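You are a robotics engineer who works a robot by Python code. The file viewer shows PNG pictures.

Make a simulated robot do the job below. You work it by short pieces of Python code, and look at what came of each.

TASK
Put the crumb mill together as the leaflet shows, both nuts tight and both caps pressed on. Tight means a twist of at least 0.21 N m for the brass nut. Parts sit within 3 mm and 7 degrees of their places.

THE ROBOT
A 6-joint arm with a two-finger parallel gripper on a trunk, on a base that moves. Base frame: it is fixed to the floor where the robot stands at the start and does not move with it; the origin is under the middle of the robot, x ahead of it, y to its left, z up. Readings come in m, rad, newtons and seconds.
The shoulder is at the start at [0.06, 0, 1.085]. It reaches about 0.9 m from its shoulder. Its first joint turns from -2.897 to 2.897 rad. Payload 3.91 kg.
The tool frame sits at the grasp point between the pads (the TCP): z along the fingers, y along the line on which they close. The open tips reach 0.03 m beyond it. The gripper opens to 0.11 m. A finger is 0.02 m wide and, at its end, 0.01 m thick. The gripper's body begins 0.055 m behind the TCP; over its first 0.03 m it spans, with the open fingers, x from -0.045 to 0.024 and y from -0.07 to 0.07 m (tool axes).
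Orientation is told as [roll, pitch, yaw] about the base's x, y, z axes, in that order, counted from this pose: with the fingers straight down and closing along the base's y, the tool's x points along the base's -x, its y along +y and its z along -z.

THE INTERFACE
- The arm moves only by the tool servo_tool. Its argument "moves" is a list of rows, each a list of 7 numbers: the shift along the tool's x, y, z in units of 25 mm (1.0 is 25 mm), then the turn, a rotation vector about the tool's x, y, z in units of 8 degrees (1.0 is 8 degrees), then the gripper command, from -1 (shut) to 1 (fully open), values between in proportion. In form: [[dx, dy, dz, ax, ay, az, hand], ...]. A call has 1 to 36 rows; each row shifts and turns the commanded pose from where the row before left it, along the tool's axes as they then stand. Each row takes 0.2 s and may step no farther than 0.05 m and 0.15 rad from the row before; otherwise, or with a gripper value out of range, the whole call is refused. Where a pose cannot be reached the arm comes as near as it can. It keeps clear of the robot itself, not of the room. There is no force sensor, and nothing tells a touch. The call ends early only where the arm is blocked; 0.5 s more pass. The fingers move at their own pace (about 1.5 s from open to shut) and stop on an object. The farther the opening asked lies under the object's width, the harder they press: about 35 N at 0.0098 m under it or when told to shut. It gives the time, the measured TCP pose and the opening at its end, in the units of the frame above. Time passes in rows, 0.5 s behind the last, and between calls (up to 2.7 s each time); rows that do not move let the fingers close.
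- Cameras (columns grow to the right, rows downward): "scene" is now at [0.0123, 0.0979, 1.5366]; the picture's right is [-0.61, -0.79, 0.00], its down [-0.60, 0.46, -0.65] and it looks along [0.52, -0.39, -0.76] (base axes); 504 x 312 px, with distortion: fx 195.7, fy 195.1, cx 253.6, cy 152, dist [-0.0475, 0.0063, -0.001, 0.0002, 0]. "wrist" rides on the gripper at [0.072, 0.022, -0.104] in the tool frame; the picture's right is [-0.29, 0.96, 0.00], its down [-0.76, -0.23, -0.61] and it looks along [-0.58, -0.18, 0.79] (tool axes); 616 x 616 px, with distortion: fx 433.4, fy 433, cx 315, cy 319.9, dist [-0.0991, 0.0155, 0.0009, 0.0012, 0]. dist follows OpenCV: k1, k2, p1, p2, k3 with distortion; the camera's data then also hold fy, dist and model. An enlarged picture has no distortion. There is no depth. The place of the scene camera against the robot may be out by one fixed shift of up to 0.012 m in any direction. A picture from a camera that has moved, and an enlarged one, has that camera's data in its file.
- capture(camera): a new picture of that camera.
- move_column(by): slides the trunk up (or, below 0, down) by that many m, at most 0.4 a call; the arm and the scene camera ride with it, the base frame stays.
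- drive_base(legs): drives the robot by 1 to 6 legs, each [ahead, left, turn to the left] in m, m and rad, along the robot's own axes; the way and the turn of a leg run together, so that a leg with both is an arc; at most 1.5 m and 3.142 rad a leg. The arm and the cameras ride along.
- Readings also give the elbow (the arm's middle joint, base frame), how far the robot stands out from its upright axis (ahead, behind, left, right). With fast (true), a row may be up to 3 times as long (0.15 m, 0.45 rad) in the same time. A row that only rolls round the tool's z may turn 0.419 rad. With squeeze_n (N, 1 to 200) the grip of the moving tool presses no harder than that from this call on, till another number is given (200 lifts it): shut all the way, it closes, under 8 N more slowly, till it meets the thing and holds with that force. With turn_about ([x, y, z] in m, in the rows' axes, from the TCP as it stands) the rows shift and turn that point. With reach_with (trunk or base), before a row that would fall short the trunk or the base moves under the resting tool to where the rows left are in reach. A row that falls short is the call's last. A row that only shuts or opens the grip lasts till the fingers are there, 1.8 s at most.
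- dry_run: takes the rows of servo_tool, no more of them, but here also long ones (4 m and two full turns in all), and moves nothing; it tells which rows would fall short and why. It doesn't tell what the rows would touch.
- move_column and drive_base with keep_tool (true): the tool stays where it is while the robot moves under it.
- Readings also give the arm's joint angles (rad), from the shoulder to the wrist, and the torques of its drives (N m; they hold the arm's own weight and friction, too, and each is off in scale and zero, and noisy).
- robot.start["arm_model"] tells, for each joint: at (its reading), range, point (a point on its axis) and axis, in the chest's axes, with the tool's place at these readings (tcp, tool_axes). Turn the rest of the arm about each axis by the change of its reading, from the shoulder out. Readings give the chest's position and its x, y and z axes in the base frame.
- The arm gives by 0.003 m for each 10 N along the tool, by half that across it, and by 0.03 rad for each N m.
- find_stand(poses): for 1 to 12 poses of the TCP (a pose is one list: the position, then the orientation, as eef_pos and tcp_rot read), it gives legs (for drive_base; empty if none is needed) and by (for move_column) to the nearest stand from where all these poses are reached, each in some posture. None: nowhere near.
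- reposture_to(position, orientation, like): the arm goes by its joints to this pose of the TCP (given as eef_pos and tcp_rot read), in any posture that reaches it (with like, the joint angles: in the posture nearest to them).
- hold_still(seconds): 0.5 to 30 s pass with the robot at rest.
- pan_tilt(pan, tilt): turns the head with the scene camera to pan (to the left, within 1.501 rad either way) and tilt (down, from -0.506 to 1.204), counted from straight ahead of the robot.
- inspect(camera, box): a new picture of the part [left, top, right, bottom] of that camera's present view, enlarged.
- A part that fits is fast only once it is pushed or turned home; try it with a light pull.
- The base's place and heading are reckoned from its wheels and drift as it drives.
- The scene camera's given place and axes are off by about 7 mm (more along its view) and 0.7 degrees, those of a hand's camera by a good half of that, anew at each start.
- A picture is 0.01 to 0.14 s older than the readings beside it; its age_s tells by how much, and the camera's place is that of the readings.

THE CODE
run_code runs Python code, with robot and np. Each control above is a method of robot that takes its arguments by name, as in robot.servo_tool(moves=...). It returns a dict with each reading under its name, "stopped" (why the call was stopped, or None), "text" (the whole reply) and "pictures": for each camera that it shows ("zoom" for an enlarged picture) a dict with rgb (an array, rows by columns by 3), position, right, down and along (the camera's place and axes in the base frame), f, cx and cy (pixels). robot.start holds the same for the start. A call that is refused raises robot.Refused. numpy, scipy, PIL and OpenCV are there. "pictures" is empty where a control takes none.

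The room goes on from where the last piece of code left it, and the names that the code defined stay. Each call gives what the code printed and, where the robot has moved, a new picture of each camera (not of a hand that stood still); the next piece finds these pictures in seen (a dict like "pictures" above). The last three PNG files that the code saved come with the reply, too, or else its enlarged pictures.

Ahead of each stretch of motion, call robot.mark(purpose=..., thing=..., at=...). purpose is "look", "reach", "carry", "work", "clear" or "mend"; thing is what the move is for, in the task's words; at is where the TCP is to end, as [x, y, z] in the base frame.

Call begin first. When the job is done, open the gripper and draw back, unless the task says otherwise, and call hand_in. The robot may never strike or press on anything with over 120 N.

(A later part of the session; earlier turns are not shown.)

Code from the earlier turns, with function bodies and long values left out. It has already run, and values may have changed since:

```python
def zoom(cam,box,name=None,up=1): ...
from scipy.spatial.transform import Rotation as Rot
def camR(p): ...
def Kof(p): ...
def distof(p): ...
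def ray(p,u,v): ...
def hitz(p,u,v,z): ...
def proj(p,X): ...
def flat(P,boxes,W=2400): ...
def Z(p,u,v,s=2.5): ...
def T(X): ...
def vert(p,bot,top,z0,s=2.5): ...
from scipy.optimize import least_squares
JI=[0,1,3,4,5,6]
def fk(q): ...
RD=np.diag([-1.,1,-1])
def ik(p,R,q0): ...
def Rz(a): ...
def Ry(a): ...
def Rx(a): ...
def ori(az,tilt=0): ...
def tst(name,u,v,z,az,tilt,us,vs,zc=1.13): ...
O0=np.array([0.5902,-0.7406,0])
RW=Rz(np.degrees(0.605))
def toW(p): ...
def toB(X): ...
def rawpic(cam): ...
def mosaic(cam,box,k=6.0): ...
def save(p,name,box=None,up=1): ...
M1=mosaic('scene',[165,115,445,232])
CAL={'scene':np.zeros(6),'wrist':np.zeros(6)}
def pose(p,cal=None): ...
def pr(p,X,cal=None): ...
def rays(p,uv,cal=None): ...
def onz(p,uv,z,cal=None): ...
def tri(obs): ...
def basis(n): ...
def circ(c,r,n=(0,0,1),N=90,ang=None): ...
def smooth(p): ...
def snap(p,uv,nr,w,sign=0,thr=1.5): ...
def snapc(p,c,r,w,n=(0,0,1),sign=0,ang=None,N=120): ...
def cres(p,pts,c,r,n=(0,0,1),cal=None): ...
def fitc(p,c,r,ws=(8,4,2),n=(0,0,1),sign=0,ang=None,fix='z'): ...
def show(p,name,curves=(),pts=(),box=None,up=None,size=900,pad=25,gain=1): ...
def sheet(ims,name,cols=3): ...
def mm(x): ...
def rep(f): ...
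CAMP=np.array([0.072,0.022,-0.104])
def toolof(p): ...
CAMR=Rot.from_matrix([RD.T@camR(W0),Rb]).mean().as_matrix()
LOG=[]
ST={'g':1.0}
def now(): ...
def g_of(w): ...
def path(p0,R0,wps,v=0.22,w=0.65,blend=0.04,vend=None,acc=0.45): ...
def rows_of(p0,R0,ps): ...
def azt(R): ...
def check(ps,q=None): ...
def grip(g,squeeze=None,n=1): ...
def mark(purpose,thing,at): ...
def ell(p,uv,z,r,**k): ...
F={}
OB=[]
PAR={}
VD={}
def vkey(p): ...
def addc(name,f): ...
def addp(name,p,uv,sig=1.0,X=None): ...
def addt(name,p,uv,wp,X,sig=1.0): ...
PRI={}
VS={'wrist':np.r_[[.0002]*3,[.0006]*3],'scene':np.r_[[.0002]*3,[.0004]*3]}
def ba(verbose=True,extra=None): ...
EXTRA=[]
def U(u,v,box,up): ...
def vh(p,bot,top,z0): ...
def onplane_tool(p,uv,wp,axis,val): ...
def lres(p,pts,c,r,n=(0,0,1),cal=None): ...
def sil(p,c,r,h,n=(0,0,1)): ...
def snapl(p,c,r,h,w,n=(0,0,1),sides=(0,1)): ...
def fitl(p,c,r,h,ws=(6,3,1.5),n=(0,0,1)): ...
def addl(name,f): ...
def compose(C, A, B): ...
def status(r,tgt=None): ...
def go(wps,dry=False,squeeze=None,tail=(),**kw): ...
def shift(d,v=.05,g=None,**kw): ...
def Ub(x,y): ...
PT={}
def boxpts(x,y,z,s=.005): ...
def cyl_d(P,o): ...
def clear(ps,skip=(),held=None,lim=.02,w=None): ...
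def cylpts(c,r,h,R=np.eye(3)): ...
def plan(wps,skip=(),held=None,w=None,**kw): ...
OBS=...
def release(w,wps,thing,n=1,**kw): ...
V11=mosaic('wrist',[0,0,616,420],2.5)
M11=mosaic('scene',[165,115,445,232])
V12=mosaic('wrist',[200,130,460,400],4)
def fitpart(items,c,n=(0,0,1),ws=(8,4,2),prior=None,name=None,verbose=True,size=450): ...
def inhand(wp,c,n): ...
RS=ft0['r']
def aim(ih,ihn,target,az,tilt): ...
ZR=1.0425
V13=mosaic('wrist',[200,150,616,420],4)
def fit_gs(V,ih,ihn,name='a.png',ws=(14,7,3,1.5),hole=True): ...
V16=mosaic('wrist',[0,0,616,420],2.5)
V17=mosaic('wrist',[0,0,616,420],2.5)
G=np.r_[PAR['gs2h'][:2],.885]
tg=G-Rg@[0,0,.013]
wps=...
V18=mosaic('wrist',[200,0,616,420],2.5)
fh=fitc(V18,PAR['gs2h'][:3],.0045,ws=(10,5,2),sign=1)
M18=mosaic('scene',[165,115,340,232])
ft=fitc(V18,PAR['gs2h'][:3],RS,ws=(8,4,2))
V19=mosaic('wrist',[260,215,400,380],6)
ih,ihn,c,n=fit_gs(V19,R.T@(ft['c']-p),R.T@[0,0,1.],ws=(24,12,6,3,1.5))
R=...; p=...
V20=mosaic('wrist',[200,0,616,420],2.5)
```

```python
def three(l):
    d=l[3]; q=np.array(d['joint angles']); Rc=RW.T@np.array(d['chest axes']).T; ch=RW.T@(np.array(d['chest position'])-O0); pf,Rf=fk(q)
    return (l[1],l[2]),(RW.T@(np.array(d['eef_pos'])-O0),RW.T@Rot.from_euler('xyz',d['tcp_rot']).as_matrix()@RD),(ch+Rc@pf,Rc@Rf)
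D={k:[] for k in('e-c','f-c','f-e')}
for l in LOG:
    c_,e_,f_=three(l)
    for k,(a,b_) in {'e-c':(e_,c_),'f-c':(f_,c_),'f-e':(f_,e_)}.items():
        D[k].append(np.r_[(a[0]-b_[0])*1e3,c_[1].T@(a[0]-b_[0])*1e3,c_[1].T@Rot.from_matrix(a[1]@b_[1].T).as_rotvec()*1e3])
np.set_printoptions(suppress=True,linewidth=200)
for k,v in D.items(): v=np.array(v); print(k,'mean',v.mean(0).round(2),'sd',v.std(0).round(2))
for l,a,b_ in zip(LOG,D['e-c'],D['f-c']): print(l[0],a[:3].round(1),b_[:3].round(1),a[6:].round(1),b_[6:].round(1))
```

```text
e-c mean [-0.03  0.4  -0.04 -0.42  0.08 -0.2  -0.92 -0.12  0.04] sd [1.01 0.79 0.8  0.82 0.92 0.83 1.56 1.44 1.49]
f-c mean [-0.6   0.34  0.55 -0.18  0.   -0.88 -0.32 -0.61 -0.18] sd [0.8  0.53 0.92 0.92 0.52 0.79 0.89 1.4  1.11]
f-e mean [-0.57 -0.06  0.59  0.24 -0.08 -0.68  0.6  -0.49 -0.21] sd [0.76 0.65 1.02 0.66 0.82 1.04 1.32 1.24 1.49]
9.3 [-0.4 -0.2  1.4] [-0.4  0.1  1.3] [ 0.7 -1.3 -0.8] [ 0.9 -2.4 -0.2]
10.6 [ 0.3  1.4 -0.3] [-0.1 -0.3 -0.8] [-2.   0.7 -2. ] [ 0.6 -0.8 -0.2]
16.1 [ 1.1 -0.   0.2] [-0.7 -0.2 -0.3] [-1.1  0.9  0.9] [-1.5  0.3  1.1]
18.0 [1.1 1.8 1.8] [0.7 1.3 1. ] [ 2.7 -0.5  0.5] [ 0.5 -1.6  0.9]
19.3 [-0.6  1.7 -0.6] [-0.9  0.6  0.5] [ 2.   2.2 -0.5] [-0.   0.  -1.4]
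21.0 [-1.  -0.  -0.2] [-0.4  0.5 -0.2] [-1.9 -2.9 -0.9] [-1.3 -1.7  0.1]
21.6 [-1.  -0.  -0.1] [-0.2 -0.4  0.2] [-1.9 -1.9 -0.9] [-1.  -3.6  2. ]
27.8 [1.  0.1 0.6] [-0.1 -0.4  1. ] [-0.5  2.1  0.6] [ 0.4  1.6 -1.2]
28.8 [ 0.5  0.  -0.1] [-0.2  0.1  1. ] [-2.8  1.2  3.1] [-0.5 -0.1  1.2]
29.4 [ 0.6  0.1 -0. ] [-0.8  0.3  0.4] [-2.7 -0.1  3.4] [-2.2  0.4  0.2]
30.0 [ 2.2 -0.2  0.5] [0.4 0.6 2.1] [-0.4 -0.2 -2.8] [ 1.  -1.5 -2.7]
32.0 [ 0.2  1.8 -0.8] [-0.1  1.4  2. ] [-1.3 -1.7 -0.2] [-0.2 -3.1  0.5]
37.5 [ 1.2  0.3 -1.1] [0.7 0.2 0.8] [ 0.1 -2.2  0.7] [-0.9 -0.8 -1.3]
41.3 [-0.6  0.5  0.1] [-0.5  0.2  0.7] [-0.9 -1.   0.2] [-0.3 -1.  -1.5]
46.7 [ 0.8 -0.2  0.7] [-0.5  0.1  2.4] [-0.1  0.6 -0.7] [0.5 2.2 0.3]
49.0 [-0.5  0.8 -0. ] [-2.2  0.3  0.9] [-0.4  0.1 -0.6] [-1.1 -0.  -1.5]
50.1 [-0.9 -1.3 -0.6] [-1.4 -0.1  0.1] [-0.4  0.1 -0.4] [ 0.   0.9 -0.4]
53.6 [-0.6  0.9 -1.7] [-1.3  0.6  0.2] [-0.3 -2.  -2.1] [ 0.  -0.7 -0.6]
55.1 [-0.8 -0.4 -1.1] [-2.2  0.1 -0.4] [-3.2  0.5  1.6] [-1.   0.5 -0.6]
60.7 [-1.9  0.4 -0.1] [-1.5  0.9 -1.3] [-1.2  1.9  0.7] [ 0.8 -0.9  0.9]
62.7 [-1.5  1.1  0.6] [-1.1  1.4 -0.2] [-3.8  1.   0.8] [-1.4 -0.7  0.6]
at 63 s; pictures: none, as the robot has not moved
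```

```python
def fuse(l):
    c_,e_,f_=three(l); wc=np.array([.22,.22,.42]); we=np.array([.18,.18,.33]); wf=1-wc-we
    p=wc*c_[0]+we*e_[0]+wf*(f_[0]-[0,0,.0005]); R=Rot.from_matrix([c_[1],e_[1],f_[1]]).mean([.35,.2,.45]).as_matrix(); return p,R
def setpose(V,pR):
    V['position']=pR[0]+pR[1]@CAMP; V['right'],V['down'],V['along']=(pR[1]@CAMR).T; V['fused']=True
def refuse(V):
    if V.get('cam')!='wrist' or V.get('fused'): return
    p,_=toolof(V); d=[np.linalg.norm(l[1]-p) for l in LOG]
    if min(d)<5e-5: setpose(V,fuse(LOG[int(np.argmin(d))]))
for k,v in list(globals().items()):
    if isinstance(v,dict) and 'rgb' in v and k.startswith('V'): refuse(v)
_mosaic=mosaic
def mosaic(cam,box,k=6.0):
    V=_mosaic(cam,box,k)
    if cam=='wrist':
        refuse(V)
        if not V.get('fused'): print('pose moved since the last reading',mm(toolof(V)[0]-LOG[-1][1]))
    return V
rawnow=now
def now(): return fuse(LOG[-1])
def status(r,tgt=None):
    p,R=rawnow(); ST['r']=r; ST['q']=np.array(r['joint angles']); C=ST['C']; LOG.append((r['time'],p,R,{k:v for k,v in r.items() if k not in('pictures','text')},C)); p,R=now()
    s=f"t={r['time']} stop={r['stopped']} tcp={mm(p)} az/tilt/roll={[float(x) for x in azt(R)]} open={r['opening']*1000:.1f}"
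    s+=f" meas-cmd={mm(p-C[0])} {np.degrees(Rot.from_matrix(R@C[1].T).as_rotvec()).round(2).tolist()}"
    print(s); print('   q',np.array(r['joint angles'])[JI].tolist(),'tau',np.array(r['joint torques'])[JI].tolist(),'chest z',r['chest position'][2])
    return p,R
VS['wrist']=np.r_[[.0004]*3,[.0008]*3]; VD.clear()
addc('gs2h',fitc(V20,[.7675,-.1812,.9009],.0045,ws=(3,1.5),sign=1)); OB.pop()
for V_,c_ in((V11,[.7721,-.2615,.8445]),(V20,[.7725,-.2617,.8445])):
    f=fitc(V_,c_,.01,ws=(8,4,2),ang=np.linspace(60,200,50)); print(rep(f)); addc('ss1f',f)
f=fitc(M1,[.7724,-.2612,.8445],.01,ws=(2,1.5),ang=np.linspace(100,230,40)); addc('ss1f',f); PRI['ss1f']=(np.array([.772,-.261,.844,.01]),np.array([1,1,1,.00005]))
for V_ in(V16,V17):
    f=fitl(V_,np.r_[PAR['rodL'][:2],.92],.004,np.linspace(.005,.07,40),ws=(10,5,2)); addl('rodL',f); print(rep(f))
    f=fitc(V_,PAR['cupM'][:3],.03846,ws=(10,5,2),sign=1); addc('cupM',f); print(rep(f))
PRI['rodR']=(np.array([.476,.374,.00392]),np.array([1,1,.00005])); PRI['rodL']=(np.array([.476,.534,.00392]),np.array([1,1,.00005]))
ba()
for l in LOG[10:]:
    p,R=fuse(l); print(l[0],mm(p-l[4][0]),np.degrees(Rot.from_matrix(R@l[4][1].T).as_rotvec()).round(2))
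```

```text
c=[772.58, -261.17, 844.5] d=20.01 frac=1.00 rms=0.09
c=[772.59, -261.07, 844.5] d=20.10 frac=1.00 rms=0.09
c=[473.84, 535.18, 920.0] d=7.84 frac=0.88 rms=0.13
c=[475.11, 455.06, 903.18] d=76.71 frac=0.48 rms=0.28
c=[473.93, 535.41, 920.0] d=7.83 frac=0.96 rms=0.22
c=[475.22, 454.59, 903.18] d=77.22 frac=0.97 rms=0.22
scene [3.17, 0.94, 3.04, 2.74, -0.82, 10.67] +- [0.95, 1.02, 0.56, 1.29, 1.02, 0.59]
wrist [-1.31, -2.21, -5.39, -0.62, -6.95, 1.79] +- [0.2, 0.22, 0.58, 0.74, 0.82, 0.91]
cupO [512.35, -261.98, 890.66, 41.11] +- [0.47, 0.34, 0.74, 0.16] [0.3, 0.3]
ringO [544.52, -128.5, 873.43, 33.07] +- [0.44, 0.25, 0.73, 0.1] [0.4, 0.1, 0.2]
red [478.73, -372.52, 866.49, 11.98] +- [0.42, 0.46, 0.75, 0.09] [0.4, 0.5, 0.6]
sieve [415.01, -164.02, 847.2, 33.08] +- [0.36, 0.27, 0.76, 0.15] [0.2, 0.2]
cupI [512.33, -262.02, 890.67, 38.45] +- [0.41, 0.32, 0.7, 0.07] [0.4, 0.2, 0.2]
fRa [9.82, 55.08, 29.89] +- [0.25, 0.27, 0.37] [0.2]
fRb [-10.42, 55.16, 29.69] +- [0.28, 0.26, 0.36] [0.5]
fLa [9.71, -54.85, 29.99] +- [0.25, 0.29, 0.35] [0.4, 0.5]
fLb [-9.83, -55.01, 30.16] +- [0.27, 0.29, 0.34] [0.2, 0.5]
c1 [368.86, -79.44, 842.24] +- [0.59, 0.52, 1.46] [0.3, 0.1]
c2 [394.05, -419.8, 842.25] +- [0.79, 1.05, 1.47] [0.5, 0.3]
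rodR [475.53, 375.04, 3.94] +- [0.33, 0.22, 0.02] [0.3, 0.1, 0.1, 0.1, 0.2]
rodL [474.03, 535.12, 3.95] +- [0.37, 0.27, 0.02] [0.1, 0.3, 0.2, 0.3]
seat [474.83, 455.08, 860.65, 40.41] +- [0.36, 0.26, 0.84, 0.17] [0.3, 0.5]
gs1h [760.58, -101.0, 900.81, 4.47] +- [0.48, 0.25, 0.74, 0.14] [0.2, 0.2]
gs2h [766.53, -181.01, 900.81, 4.48] +- [0.49, 0.35, 0.74, 0.12] [0.2, 0.2]
cupM [474.9, 454.58, 903.82, 38.45] +- [0.31, 0.23, 0.65, 0.07] [0.2, 0.3, 0.3, 0.3, 0.2]
ss1f [772.49, -261.22, 844.58, 10.01] +- [0.51, 0.48, 0.92, 0.05] [0.1, 0.1, 0.1]
view shifts (sigma): [0.2, 0.6, 0.8, 0.9, 0.1, 0.4, 0.3, 1.2, 0.0, 0.9, 0.4, 0.0, 1.3, 1.0] bad: []
30.0 [0.74, -1.32, 1.28] [ 0.1  -0.12 -0.1 ]
32.0 [-0.16, -0.13, 0.8] [-0.02 -0.04 -0.06]
37.5 [0.65, 0.2, -1.03] [0.04 0.25 0.13]
41.3 [0.67, -1.02, 1.12] [-0.05 -0.08  0.06]
46.7 [0.25, 0.45, 0.88] [-0.   -0.15 -0.02]
49.0 [-0.85, 1.6, 0.82] [-0.21 -0.03  0.21]
50.1 [-0.04, 1.25, 1.41] [-0.18 -0.06  0.22]
53.6 [0.2, 0.96, 1.96] [-0.06  0.01  0.19]
55.1 [-1.43, 0.76, 1.58] [-0.19  0.03  0.31]
60.7 [1.58, 0.05, 2.76] [-0.32 -0.03  0.  ]
62.7 [1.02, -0.19, 2.65] [-0.32 -0.09  0.  ]
at 63 s; pictures: none, as the robot has not moved
```

```python
def anchor(k=.5):
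    p,R=now(); C=ST['C']; ST['C']=(p,Rot.from_rotvec(k*Rot.from_matrix(R@C[1].T).as_rotvec()).as_matrix()@C[1]); return ST['C']
C=anchor(); del OBS['gs2']
foot=ih-.0565*ihn; held=cylpts(foot,.012,.0565,np.array(basis(ihn)).T)
ph,Rh=aim(foot,ihn,[*PAR['rodR'][:2],ZR+.008],5,50); pd=ph+[0,0,.8575-ZR-.008]
wps=[(C[0]+[0,0,.02],C[1],None,.06),(C[0]+[0,0,.06],C[1],None),([.60,-.04,1.07],ori(336,50),None),([.46,.25,1.135],ori(357,50),None),(ph+[-.005,-.01,.022],Rh,None),(ph,Rh,None,.08)]
bl=[.001,.03,.1,.1,.015,0]
ps=path(*C,wps,blend=bl); clear(ps,held=held); c_=check(ps); print(c_[-1].round(2),c_[:,6:].max(0).round(2),abs(c_[:,4]).min())
mark('carry','green spacer',pd)
go(wps,blend=bl)
V21=mosaic('wrist',[0,100,450,420],3); save(V21,'b.png',up=.8)
V21z=mosaic('wrist',[260,215,400,380],6)
ih,ihn,c,n=fit_gs(V21z,ih,ihn,ws=(24,12,6,3,1.5)); print('foot-rod',mm(c-.0565*n-np.r_[PAR['rodR'][:2],ZR]))
```

```text
clearance mm: {'rodR/held': (9.2, 0.98), 'table/held': (9.4, 0.0)}
[-0.97  0.52  1.54 -1.05  0.75 -1.58  0.    0.02] [0.   0.14] 0.3159134873632073
t=68.0 stop=None tcp=[465.77, 374.96, 1101.74] az/tilt/roll=[4.9, 50.08, 0.17] open=23.5 meas-cmd=[-0.85, 1.17, -0.13] [-0.12, 0.11, -0.1]
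   q [-0.967, 0.517, 1.536, -1.045, 0.754, -1.581] tau [1.0, -15.83, -8.88, -0.75, -0.14, -0.06] chest z 1.085
fit [474.68, 376.14, 1107.07] lean deg [0.02 0.21] [(119, 0.96, -0.1), (46, 0.96, 0.01), (23, 0.87, -0.19), (120, 1.0, 0.16)]
in hand [9.84, -0.39, 3.47] [ 0.7673 -0.0006 -0.6412] foot [474.66, 375.93, 1050.57]
foot-rod [-0.87, 0.9, 8.07]
at 68 s; pictures: scene, wrist, b.png, a.png
```

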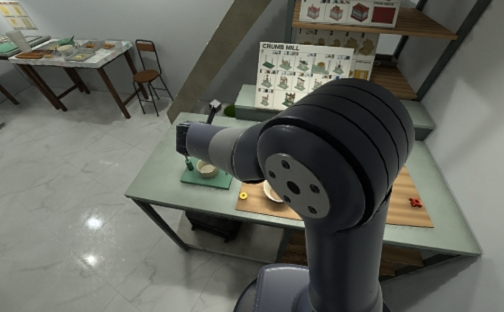

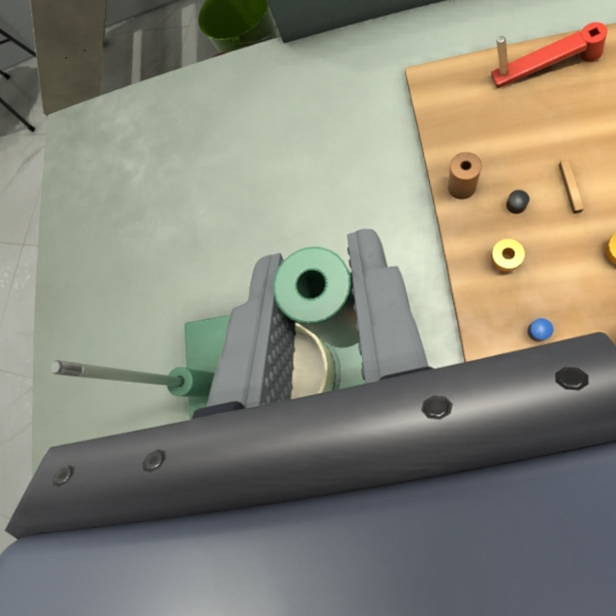

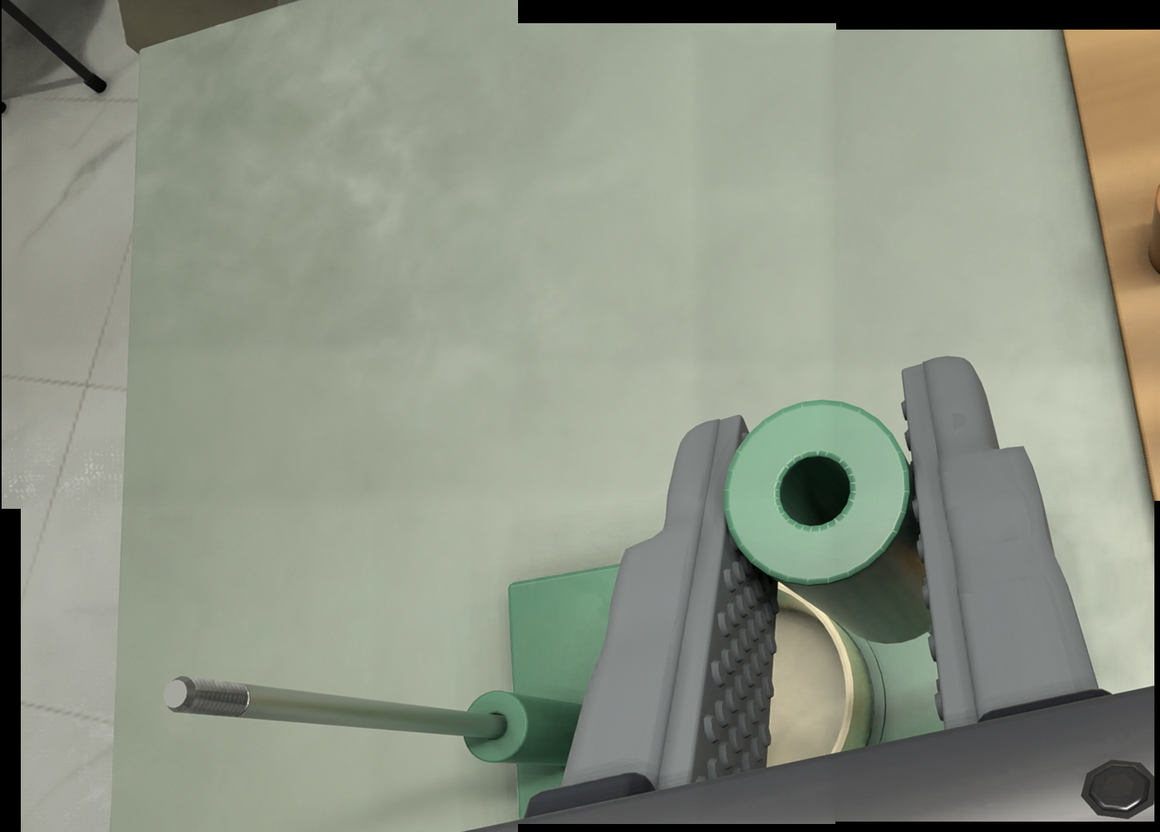

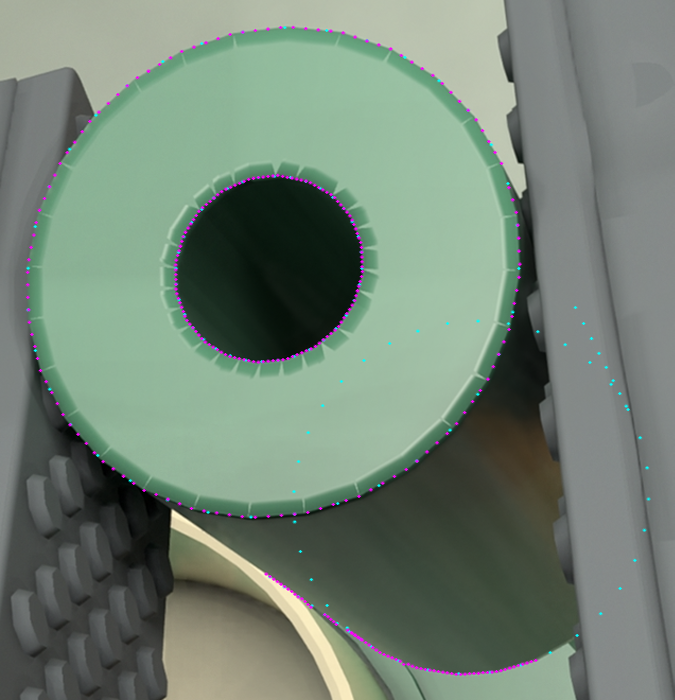

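```python
def corr(V):
    d=VD.get(vkey(V),np.zeros(6)); W_=dict(V); R=camR(V); c=CAL[V['cam']]
    o,Rt=pose(V,{V['cam']:c+d}); Rn=Rt@Rot.from_rotvec(c[3:]).as_matrix().T
    W_['position']=o-Rn@c[:3]; W_['right'],W_['down'],W_['along']=Rn.T; return W_
V21b=mosaic('wrist',[430,20,616,360],4)
fs=[]
f=fitl(V21,np.r_[PAR['rodL'][:2],.92],.004,np.linspace(.01,.10,40),ws=(6,3,1.5)); print(rep(f),f['n']); addl('rodL',f); fs.append(f)
f=fitc(V21,np.r_[PAR['rodL'][:2],ZR],.0028,ws=(6,3,1.5),sign=-1); print('tip',rep(f)); addc('tipL',f); fs.append(f)
addc('tipL',fitc(M1,np.r_[PAR['rodL'][:2],ZR],.003,ws=(2,1.2),sign=-1)); addc('tipR',fitc(M1,np.r_[PAR['rodR'][:2],ZR],.003,ws=(2,1.2),sign=-1))
EXTRA.append((lambda a,b:(a[:2]-b[:2])/.00005,['tipL','rodL'])); EXTRA.append((lambda a,b:(a[:2]-b[:2])/.00005,['tipR','rodR'])); EXTRA.append((lambda a,b:(a[2]-b[2])/.00005,['tipL','tipR']))
for n_,r_ in(('wood',.0036),('bush',.0047)):
    a=fitc(M1,PT[n_],r_,ws=(2,1.5,1.2),sign=1); b_=fitc(V21b,a['c'],r_+.0003,ws=(8,4,2),sign=1); print(n_,rep(a),'|',rep(b_)); fs+=[a,b_]
    if b_['frac']>.7: addc(n_+'h',a); addc(n_+'h',b_)
ba(['rodL','rodR','tipL','woodh','bushh','cupM'])
sheet([show(f['p'],None,[],[f['pts']],size=400) for f in fs],'a.png',3)
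ZR=PAR['tipL'][2]
p,R=toolof(corr(V21)); print('view shift',mm(p-toolof(V21)[0])); ih,ihn,c,n=fit_gs(corr(V21z),ih,ihn,None,ws=(4,2)); err=c-.0565*n-np.r_[PAR['rodR'][:2],ZR]; print('foot-rod',mm(err))
```

```text
c=[474.82, 534.96, 920.0] d=7.78 frac=1.00 rms=0.04 [ 0.00035565 -0.00007461  1.        ]
tip c=[474.77, 534.53, 1042.5] d=5.94 frac=1.00 rms=0.18
wood c=[630.29, 279.47, 880.83] d=8.26 frac=1.00 rms=0.04 | c=[629.64, 278.03, 880.83] d=8.96 frac=1.00 rms=0.16
bush c=[554.92, 256.89, 857.17] d=10.28 frac=1.00 rms=0.04 | c=[554.02, 254.98, 857.17] d=8.61 frac=0.41 rms=0.42
scene [3.29, 1.45, 3.13, 3.37, -0.85, 10.37] +- [0.76, 0.86, 0.53, 1.1, 0.83, 0.58]
wrist [-1.31, -2.19, -5.54, -0.7, -7.06, 1.4] +- [0.19, 0.2, 0.57, 0.64, 0.79, 0.82]
rodR [475.63, 374.92, 3.95] +- [0.31, 0.21, 0.02] [0.3, 0.1, 0.1, 0.1, 0.2]
rodL [474.07, 535.04, 3.93] +- [0.32, 0.25, 0.02] [0.2, 0.3, 0.3, 0.2, 0.3]
cupM [474.97, 454.49, 903.89, 38.45] +- [0.3, 0.22, 0.65, 0.07] [0.2, 0.3, 0.3, 0.3, 0.2]
tipL [474.09, 535.02, 1042.87, 2.9] +- [0.32, 0.25, 0.63, 0.12] [0.3, 0.3]
woodh [628.12, 278.92, 883.09, 4.44] +- [0.79, 0.24, 1.12, 0.14] [0.2, 0.2]
view shifts (sigma): [0.3, 0.5, 0.9, 1.4, 0.1, 0.5, 0.2, 1.1, 0.3, 0.9, 0.3, 0.1, 1.2, 1.1, 1.1] bad: []
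view shift [-0.51, 0.31, 0.34]
fit [474.11, 376.45, 1107.55] lean deg [0.02 0.18] [(117, 0.96, -0.09), (48, 0.92, -0.01), (23, 0.78, -0.09), (120, 1.0, 0.16)]
in hand [9.91, -0.39, 3.33] [ 0.7673 -0.0005 -0.6413] foot [474.09, 376.27, 1051.05]
foot-rod [-1.55, 1.35, 8.18]
at 68 s; pictures: a.png
```

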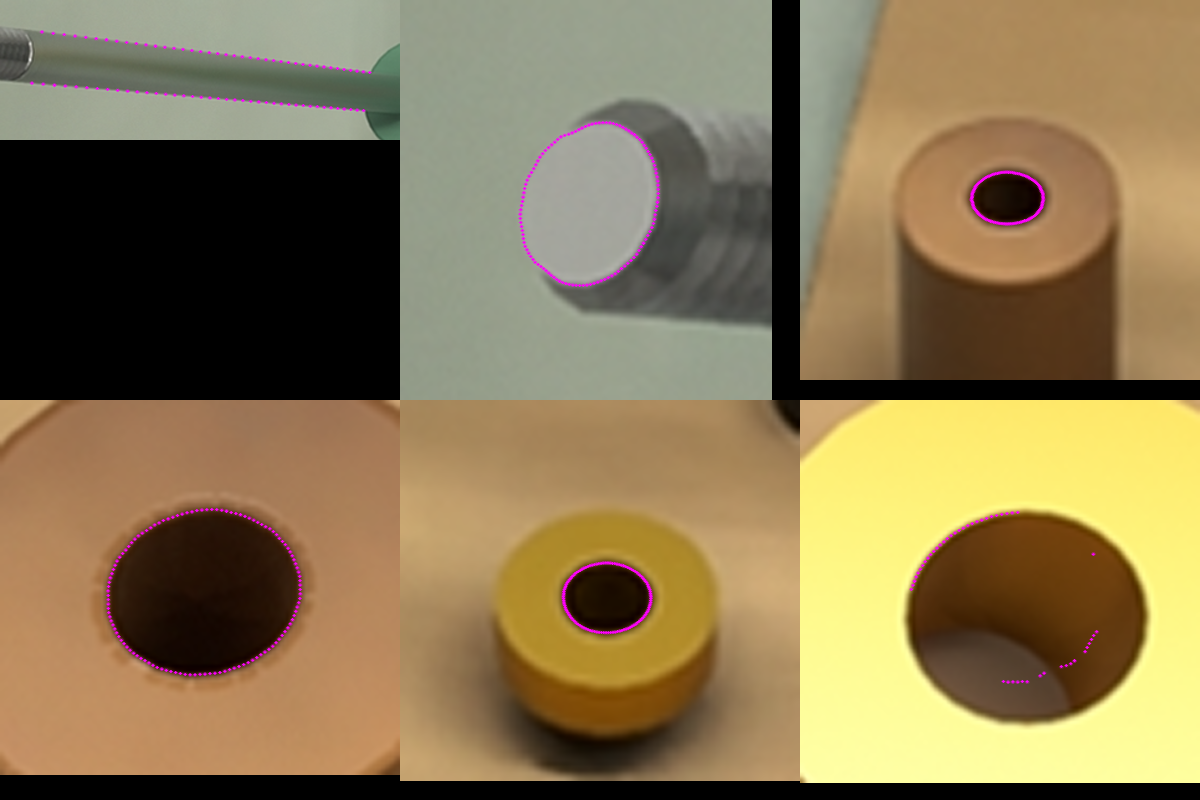

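```python
shift([-err[0],-err[1],.002-err[2]],v=.025)
V22=mosaic('wrist',[20,215,400,410],4)
def loc(V,fs):
    "camera shift from fixed landmarks: fs = [(name, fit)]"
    def res(v):
        cal={'wrist':CAL['wrist']+v}; out=[v/VS['wrist']]
        for nm,f in fs:
            a=PAR[nm]; pts=f['pts'][np.linspace(0,len(f['pts'])-1,24).astype(int)]; d=np.linalg.norm(np.r_[a[:2],a[2] if len(a)==4 else .95]-V['position'])
            if len(a)==3: e=lres(f['p'],pts,np.r_[a[:2],.95],a[2],cal=cal); e=e-.8*e.mean()
            else: e=cres(f['p'],pts,a[:3],a[3],cal=cal); e=e-.8*e.mean()
            out.append(e/np.hypot(.35,.00012*f['p']['f']/d)/1.4)
        return np.concatenate(out)
    s=least_squares(res,np.zeros(6),x_scale=1e-3,loss='soft_l1',f_scale=2); VD[vkey(V)]=s.x
    print('view shift',mm(toolof(corr(V))[0]-toolof(V)[0]),'rms',np.sqrt((s.fun[6:]**2).mean()).round(2))
f1=fitl(V22,np.r_[PAR['rodL'][:2],.92],.004,np.linspace(.01,.10,40),ws=(8,4,2)); f2=fitc(V22,PAR['tipL'][:3],.0029,ws=(8,4,2),sign=-1); print(rep(f1),rep(f2))
loc(V22,[('rodL',f1),('tipL',f2)])
ih,ihn,c,n=fit_gs(corr(V22),ih,ihn,'a.png',ws=(4,2)); err=c-.0565*n-np.r_[PAR['rodR'][:2],ZR]; print('foot-rod',mm(err))
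```

```text
t=68.7 stop=None tcp=[466.59, 373.25, 1096.51] az/tilt/roll=[4.86, 50.1, 0.11] open=23.5 meas-cmd=[-1.58, 0.8, 0.82] [-0.06, 0.09, -0.14]
   q [-0.963, 0.524, 1.546, -1.063, 0.742, -1.56] tau [1.1, -15.97, -8.8, -0.78, -0.05, -0.06] chest z 1.085
c=[474.12, 535.03, 920.0] d=7.80 frac=0.97 rms=0.05 c=[474.23, 535.24, 1042.87] d=5.95 frac=1.00 rms=0.17
view shift [-0.11, -0.08, -0.09] rms 0.13
fit [475.35, 374.34, 1101.88] lean deg [-0.01  0.17] [(118, 0.98, 0.02), (48, 0.96, 0.05), (30, 1.0, -0.11), (120, 1.0, -0.01)]
in hand [9.92, -0.41, 3.35] [ 0.7672 -0.0008 -0.6414] foot [475.36, 374.18, 1045.38]
foot-rod [-0.28, -0.74, 2.51]
at 69 s; pictures: scene, wrist, a.png
```

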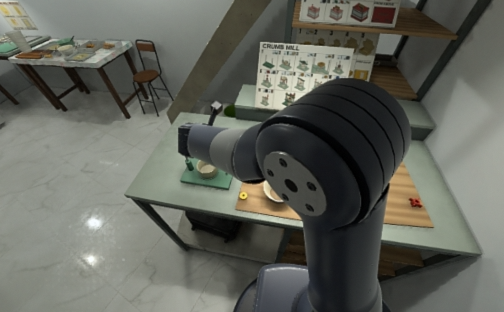

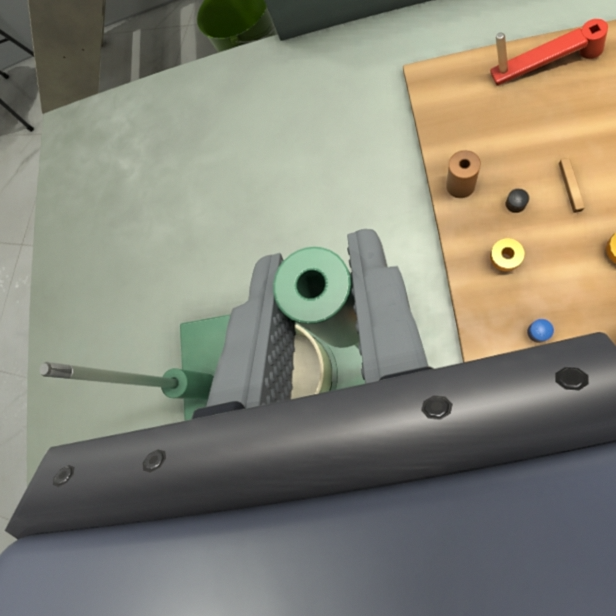

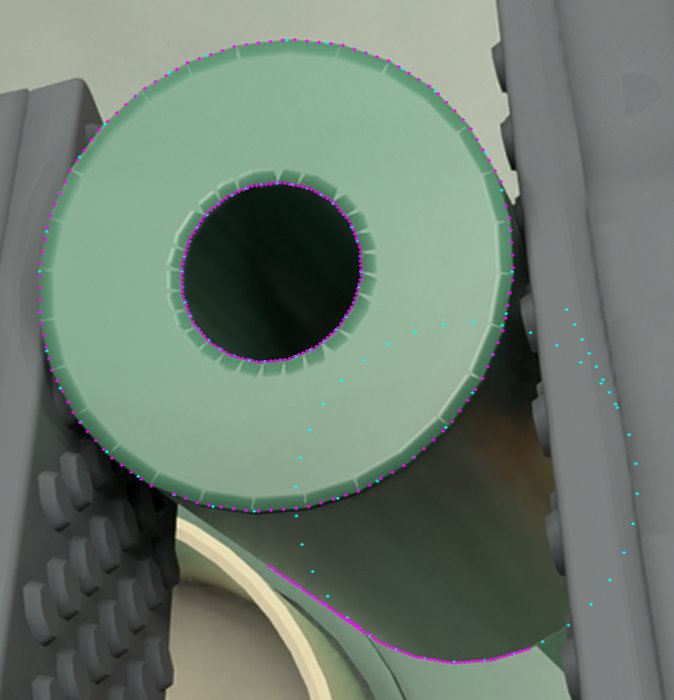

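```python
C=ST['C']; d=np.array([.0002,.0006,0])
go([(C[0]+d+[0,0,-.0015],C[1],None,.02),(C[0]+d+[0,0,-.014],C[1],None,.025)],blend=.001)
V23=mosaic('wrist',[260,215,400,380],4)
ih2,ihn2,c,n=fit_gs(V23,ih,ihn,None,ws=(6,3,1.5)); err=c-.0565*n-np.r_[PAR['rodR'][:2],ZR]; print('foot-rod',mm(err))
if np.linalg.norm(ih2-ih)<.001 and err[2]<-.008:
    C=ST['C']; dz=.8575-(ZR+err[2]); d=np.r_[-.5*err[:2],0]
    go([(C[0]+d+[0,0,-.05],C[1],None,.05),(C[0]+d+[0,0,dz+.018],C[1],None,.08),(C[0]+d+[0,0,dz-.0005],C[1],None,.03)],blend=.005)
    V24=mosaic('wrist',[0,0,616,420],2.5); save(V24,'b.png',up=.6)
    ih2,ihn2,c,n=fit_gs(V24,ih,ihn,None,ws=(8,4,2),hole=False)
```

```text
t=69.6 stop=None tcp=[467.58, 373.92, 1082.34] az/tilt/roll=[4.99, 50.06, 0.13] open=23.5 meas-cmd=[-0.79, 0.87, 0.65] [-0.09, 0.13, -0.01]
   q [-0.962, 0.548, 1.559, -1.098, 0.723, -1.515] tau [1.3, -14.87, -8.83, -0.86, 0.09, -0.02] chest z 1.085
fit [476.44, 375.11, 1087.8] lean deg [0.06 0.18] [(118, 0.98, 0.01), (48, 1.0, 0.05), (29, 0.97, -0.15), (120, 1.0, 0.0)]
in hand [9.92, -0.41, 3.34] [ 0.7675 -0.0007 -0.6411] foot [476.39, 374.94, 1031.3]
foot-rod [0.75, 0.01, -11.57]
t=73.2 stop=None tcp=[467.96, 373.8, 907.66] az/tilt/roll=[4.89, 50.07, 0.06] open=23.3 meas-cmd=[-0.04, 0.76, 0.27] [-0.01, 0.12, -0.11]
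   q [-0.962, 0.911, 1.618, -1.625, 0.632, -0.846] tau [0.8, -18.72, -6.19, -0.64, 0.9, -0.02] chest z 1.085
fit [477.02, 374.96, 914.04] lean deg [1.11 0.08] [(99, 0.97, -0.01), (48, 0.96, -0.05), (30, 1.0, 0.04)]
in hand [10.75, -0.38, 2.91] [ 0.7791  0.0012 -0.6269] foot [475.93, 374.88, 857.55]
at 73 s; pictures: scene, wrist, b.png
```

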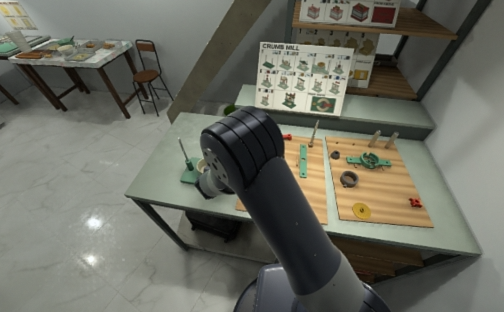

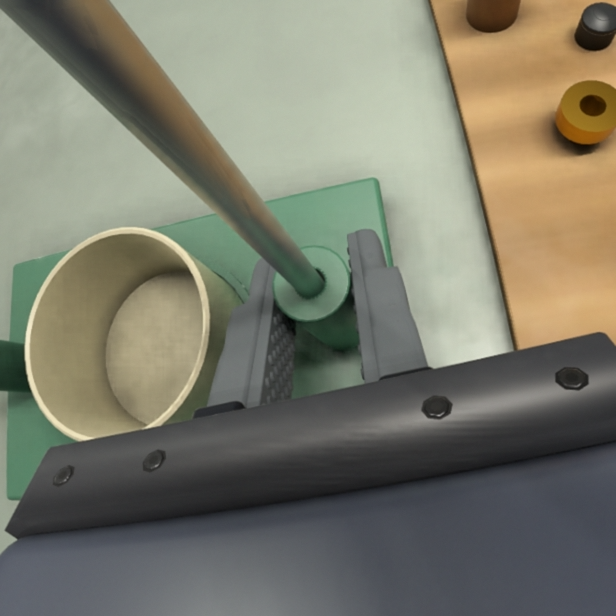

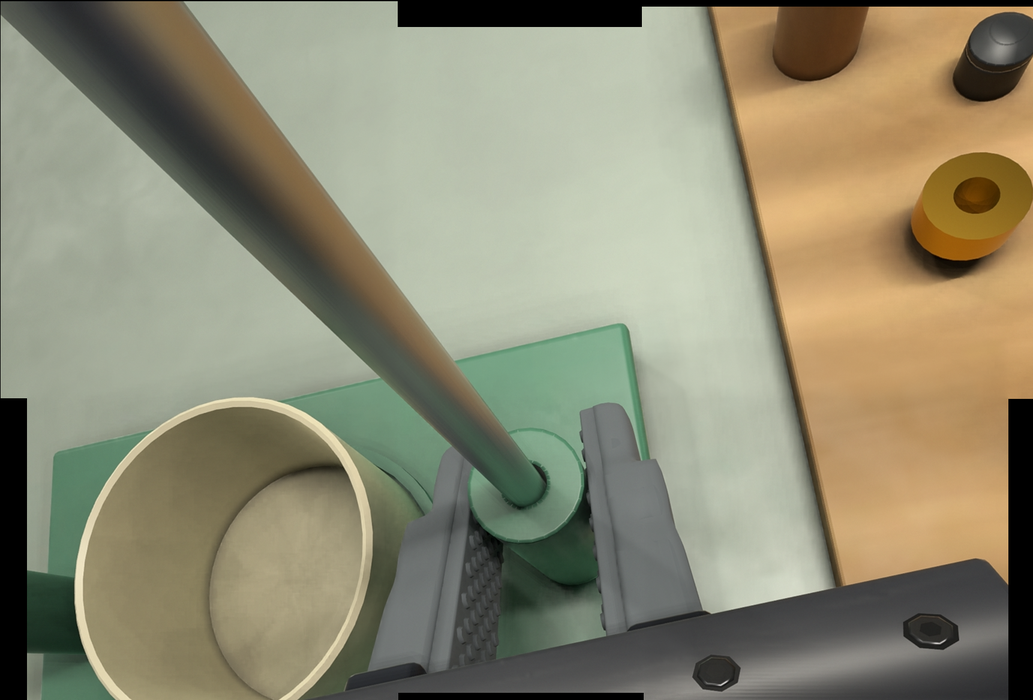

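```python
f=fitl(V24,np.r_[PAR['rodR'][:2],.92],.004,np.linspace(.005,.07,40),ws=(10,5,2)); addl('rodR',f); print(rep(f))
C=ST['C']
release(.036,[(C[0]-C[1]@[0,0,.035]+[-.012,0,.0],C[1],None,.12)],'green spacer',n=1)
V25=mosaic('wrist',[0,0,616,420],2.5)
OBS['gsR']=(.4756,.3749,.012,0,.915)
C=anchor(); Rc_=ori(235.6); hov=np.array([.663,-.2316,.955])
wps=[([.39,.33,.98],ori(358,44),g_of(.05)),([.42,.12,1.01],ori(315,22),g_of(.10)),([.60,-.16,1.0],ori(250,0),None),(hov,Rc_,None,.15)]
bl=[.04,.1,.06,0]
ps=path(*C,wps,blend=bl); clear(ps); c_=check(ps); print(c_[::3].round(2))
clear([(np.array([.663,-.2316,.884]),Rc_,g_of(.1))],lim=.03)
```

```text
c=[475.81, 374.66, 920.0] d=7.84 frac=0.99 rms=0.08
t=75.0 stop=None tcp=[428.32, 370.7, 930.56] az/tilt/roll=[4.93, 50.07, 0.13] open=35.9 meas-cmd=[-0.89, -0.02, 0.76] [-0.09, 0.11, -0.07]
   q [-1.037, 0.819, 1.71, -1.564, 0.675, -0.848] tau [1.32, -16.14, -5.33, -0.44, 0.73, 0.0] chest z 1.085
clearance mm: {'gsR/finger': (18.6, 0.0)}
[[-1.04  0.79  1.73 -1.52  0.68 -0.88  0.    0.05]
 [-0.99  0.55  1.85 -1.08  0.72 -1.14  0.    0.13]
 [-0.75  0.43  1.89 -0.74  0.76 -1.34  0.    0.11]
 [-0.44  0.4   1.84 -0.47  0.83 -1.52  0.    0.11]
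 [-0.12  0.5   1.67 -0.28  0.89 -1.61  0.    0.1 ]
 [ 0.13  0.67  1.39 -0.11  1.03 -1.61  0.    0.11]
 [ 0.29  0.89  1.02 -0.01  1.23 -1.5   0.    0.12]
 [ 0.36  1.13  0.66  0.    1.35 -1.36  0.    0.13]]
clearance mm: {'carrier/finger': (9.0, 0.0), 'table/finger': (10.0, 0.0), 'ss1/body': (27.2, 0.0)}
at 75 s; pictures: scene, wrist, 361_zoom.png, 362_zoom.png, 363_zoom.png
```

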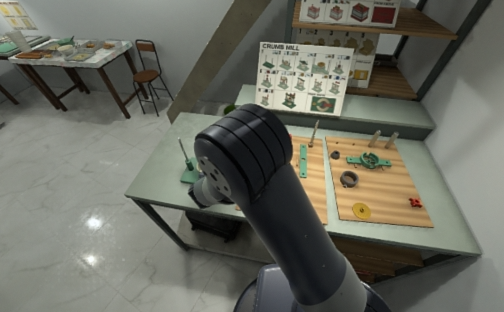

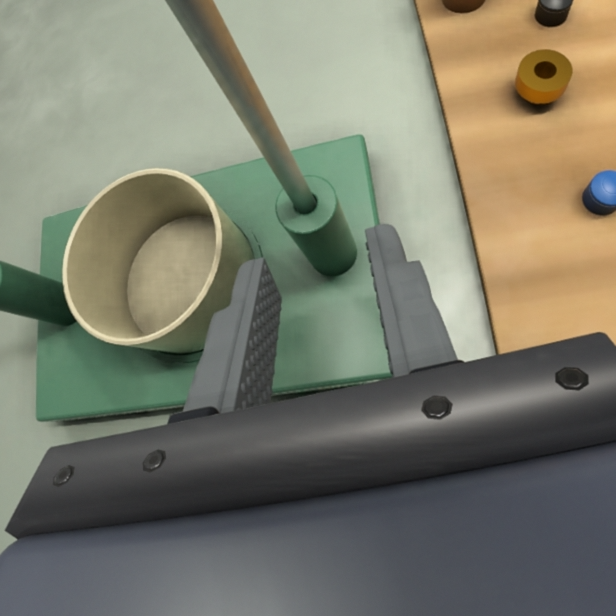

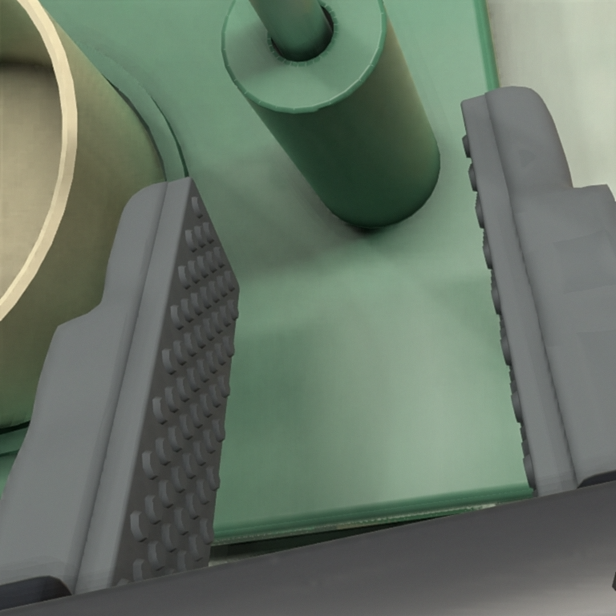

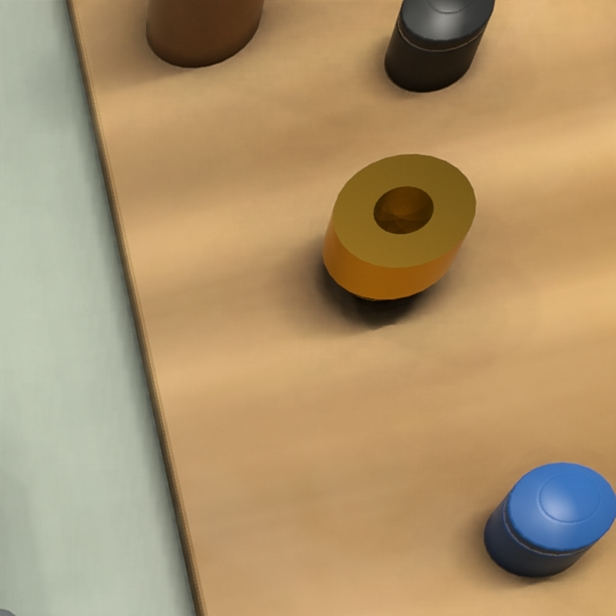

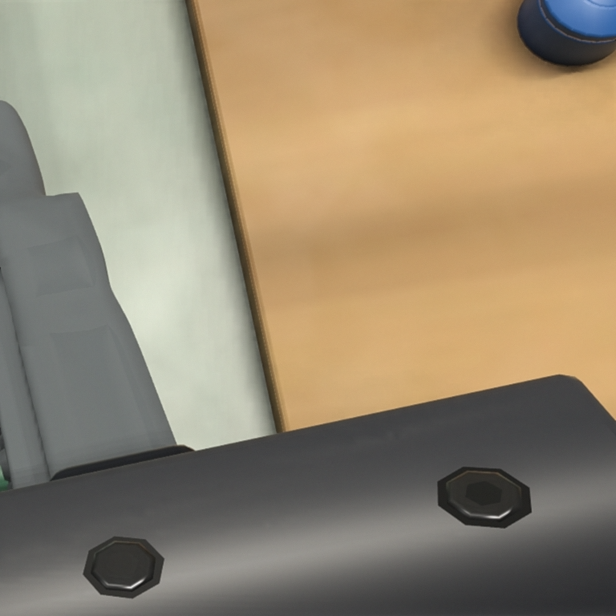

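```python
mark('reach','green carrier',[.663,-.2316,.884])
go(wps,blend=bl)
V26=mosaic('wrist',[0,0,616,420],2.5); save(V26,'a.png')
M26=mosaic('scene',[165,115,260,200])
for M_ in (M1,M26):
    print([rep(fitc(M_,np.r_[PAR[n_][:2],ZR],.003,ws=(2,1.5,1.2),sign=-1)) for n_ in('rodL','rodR')])
```

```text
t=80.9 stop=None tcp=[664.45, -230.29, 953.51] az/tilt/roll=[235.62, -0.12, 0.08] open=100.0 meas-cmd=[1.45, 1.31, -1.49] [0.14, -0.0, 0.02]
   q [0.365, 1.162, 0.613, 0.003, 1.367, -1.337] tau [0.66, -23.51, -9.18, -0.02, 0.12, 0.03] chest z 1.0847
['c=[474.29, 535.14, 1042.87] d=6.01 frac=1.00 rms=0.16', 'c=[475.82, 374.99, 1042.87] d=5.78 frac=1.00 rms=0.20']
['c=[474.27, 535.1, 1042.87] d=5.97 frac=1.00 rms=0.16', 'c=[475.91, 375.16, 1042.87] d=5.81 frac=1.00 rms=0.16']
at 81 s; pictures: scene, wrist, a.png
```

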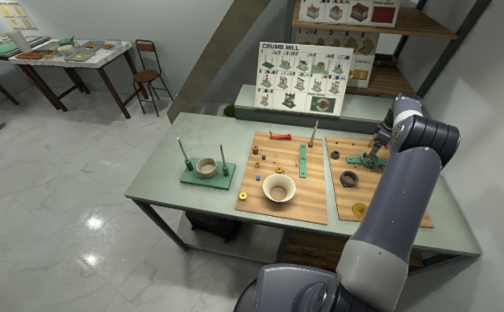

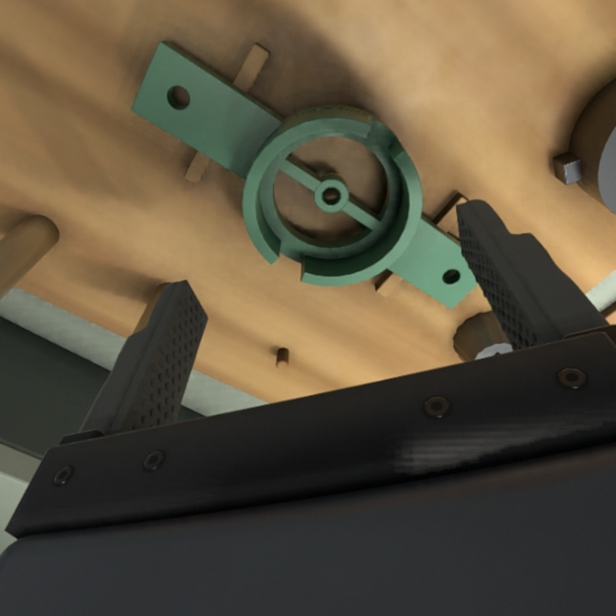

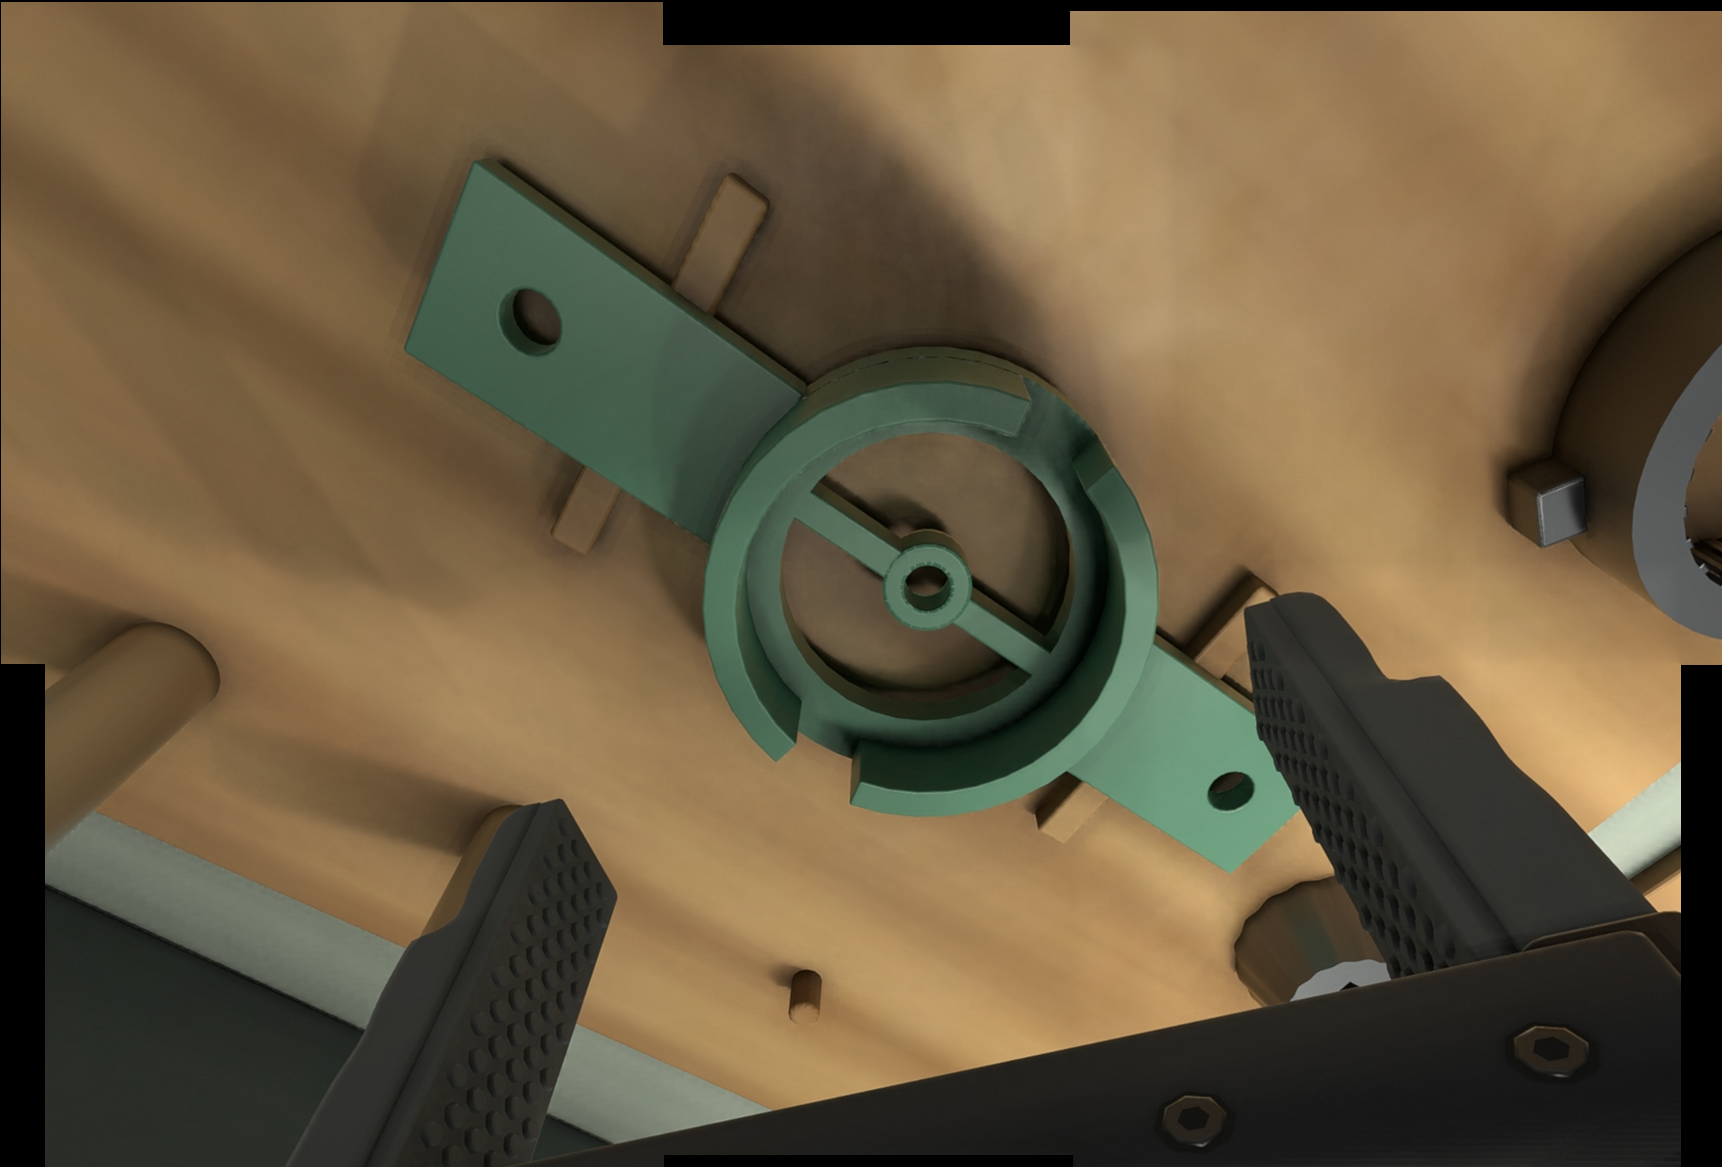

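```python
fs=[]
for n_,a,b_,z,r_,sg in(('carR',(1358,295),(530,322),.856,.0047,1),('carL',(1130,276),(1231,792),.856,.0047,1),('carH',(1243,286),(927,586),.856,.0042,1),('carO',(1250,274),(931,598),.873,.039,0)):
    X,e=tri([(M1,a),(V26,b_)]); print(n_,mm(X),e)
    f1=ell(M1,a,X[2],r_-.0003,ws=(2,1.5,1.2),sign=sg); f2=ell(V26,b_,X[2],r_,ws=(5,3,1.5),sign=sg); print('  ',rep(f1),'|',rep(f2)); fs+=[f1,f2]; F[n_]=(f1,f2)
sheet([show(f['p'],None,[circ(f['c'],f['r'],N=24)],[f['pts']],size=400,gain=1.4) for f in fs],'a.png',4)
```

```text
carR [664.53, -307.54, 862.54] [np.float64(0.45), np.float64(0.45)]
   c=[664.12, -307.75, 862.54] d=9.04 frac=1.00 rms=0.06 | c=[664.85, -307.2, 862.54] d=10.07 frac=0.85 rms=0.34
carL [652.82, -148.41, 862.66] [np.float64(0.38), np.float64(0.38)]
   c=[652.15, -148.17, 862.66] d=9.05 frac=1.00 rms=0.04 | c=[653.07, -148.4, 862.66] d=9.65 frac=1.00 rms=0.14
carH [658.5, -228.09, 862.16] [np.float64(0.37), np.float64(0.37)]
   c=[658.67, -228.31, 862.16] d=8.20 frac=1.00 rms=0.04 | c=[659.17, -227.58, 862.16] d=8.85 frac=0.97 rms=0.22
carO [657.63, -228.42, 874.71] [np.float64(1.33), np.float64(1.33)]
   c=[660.42, -227.9, 874.71] d=77.35 frac=0.34 rms=0.41 | c=[657.24, -229.16, 874.71] d=79.12 frac=0.35 rms=0.46
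at 81 s; pictures: a.png
```

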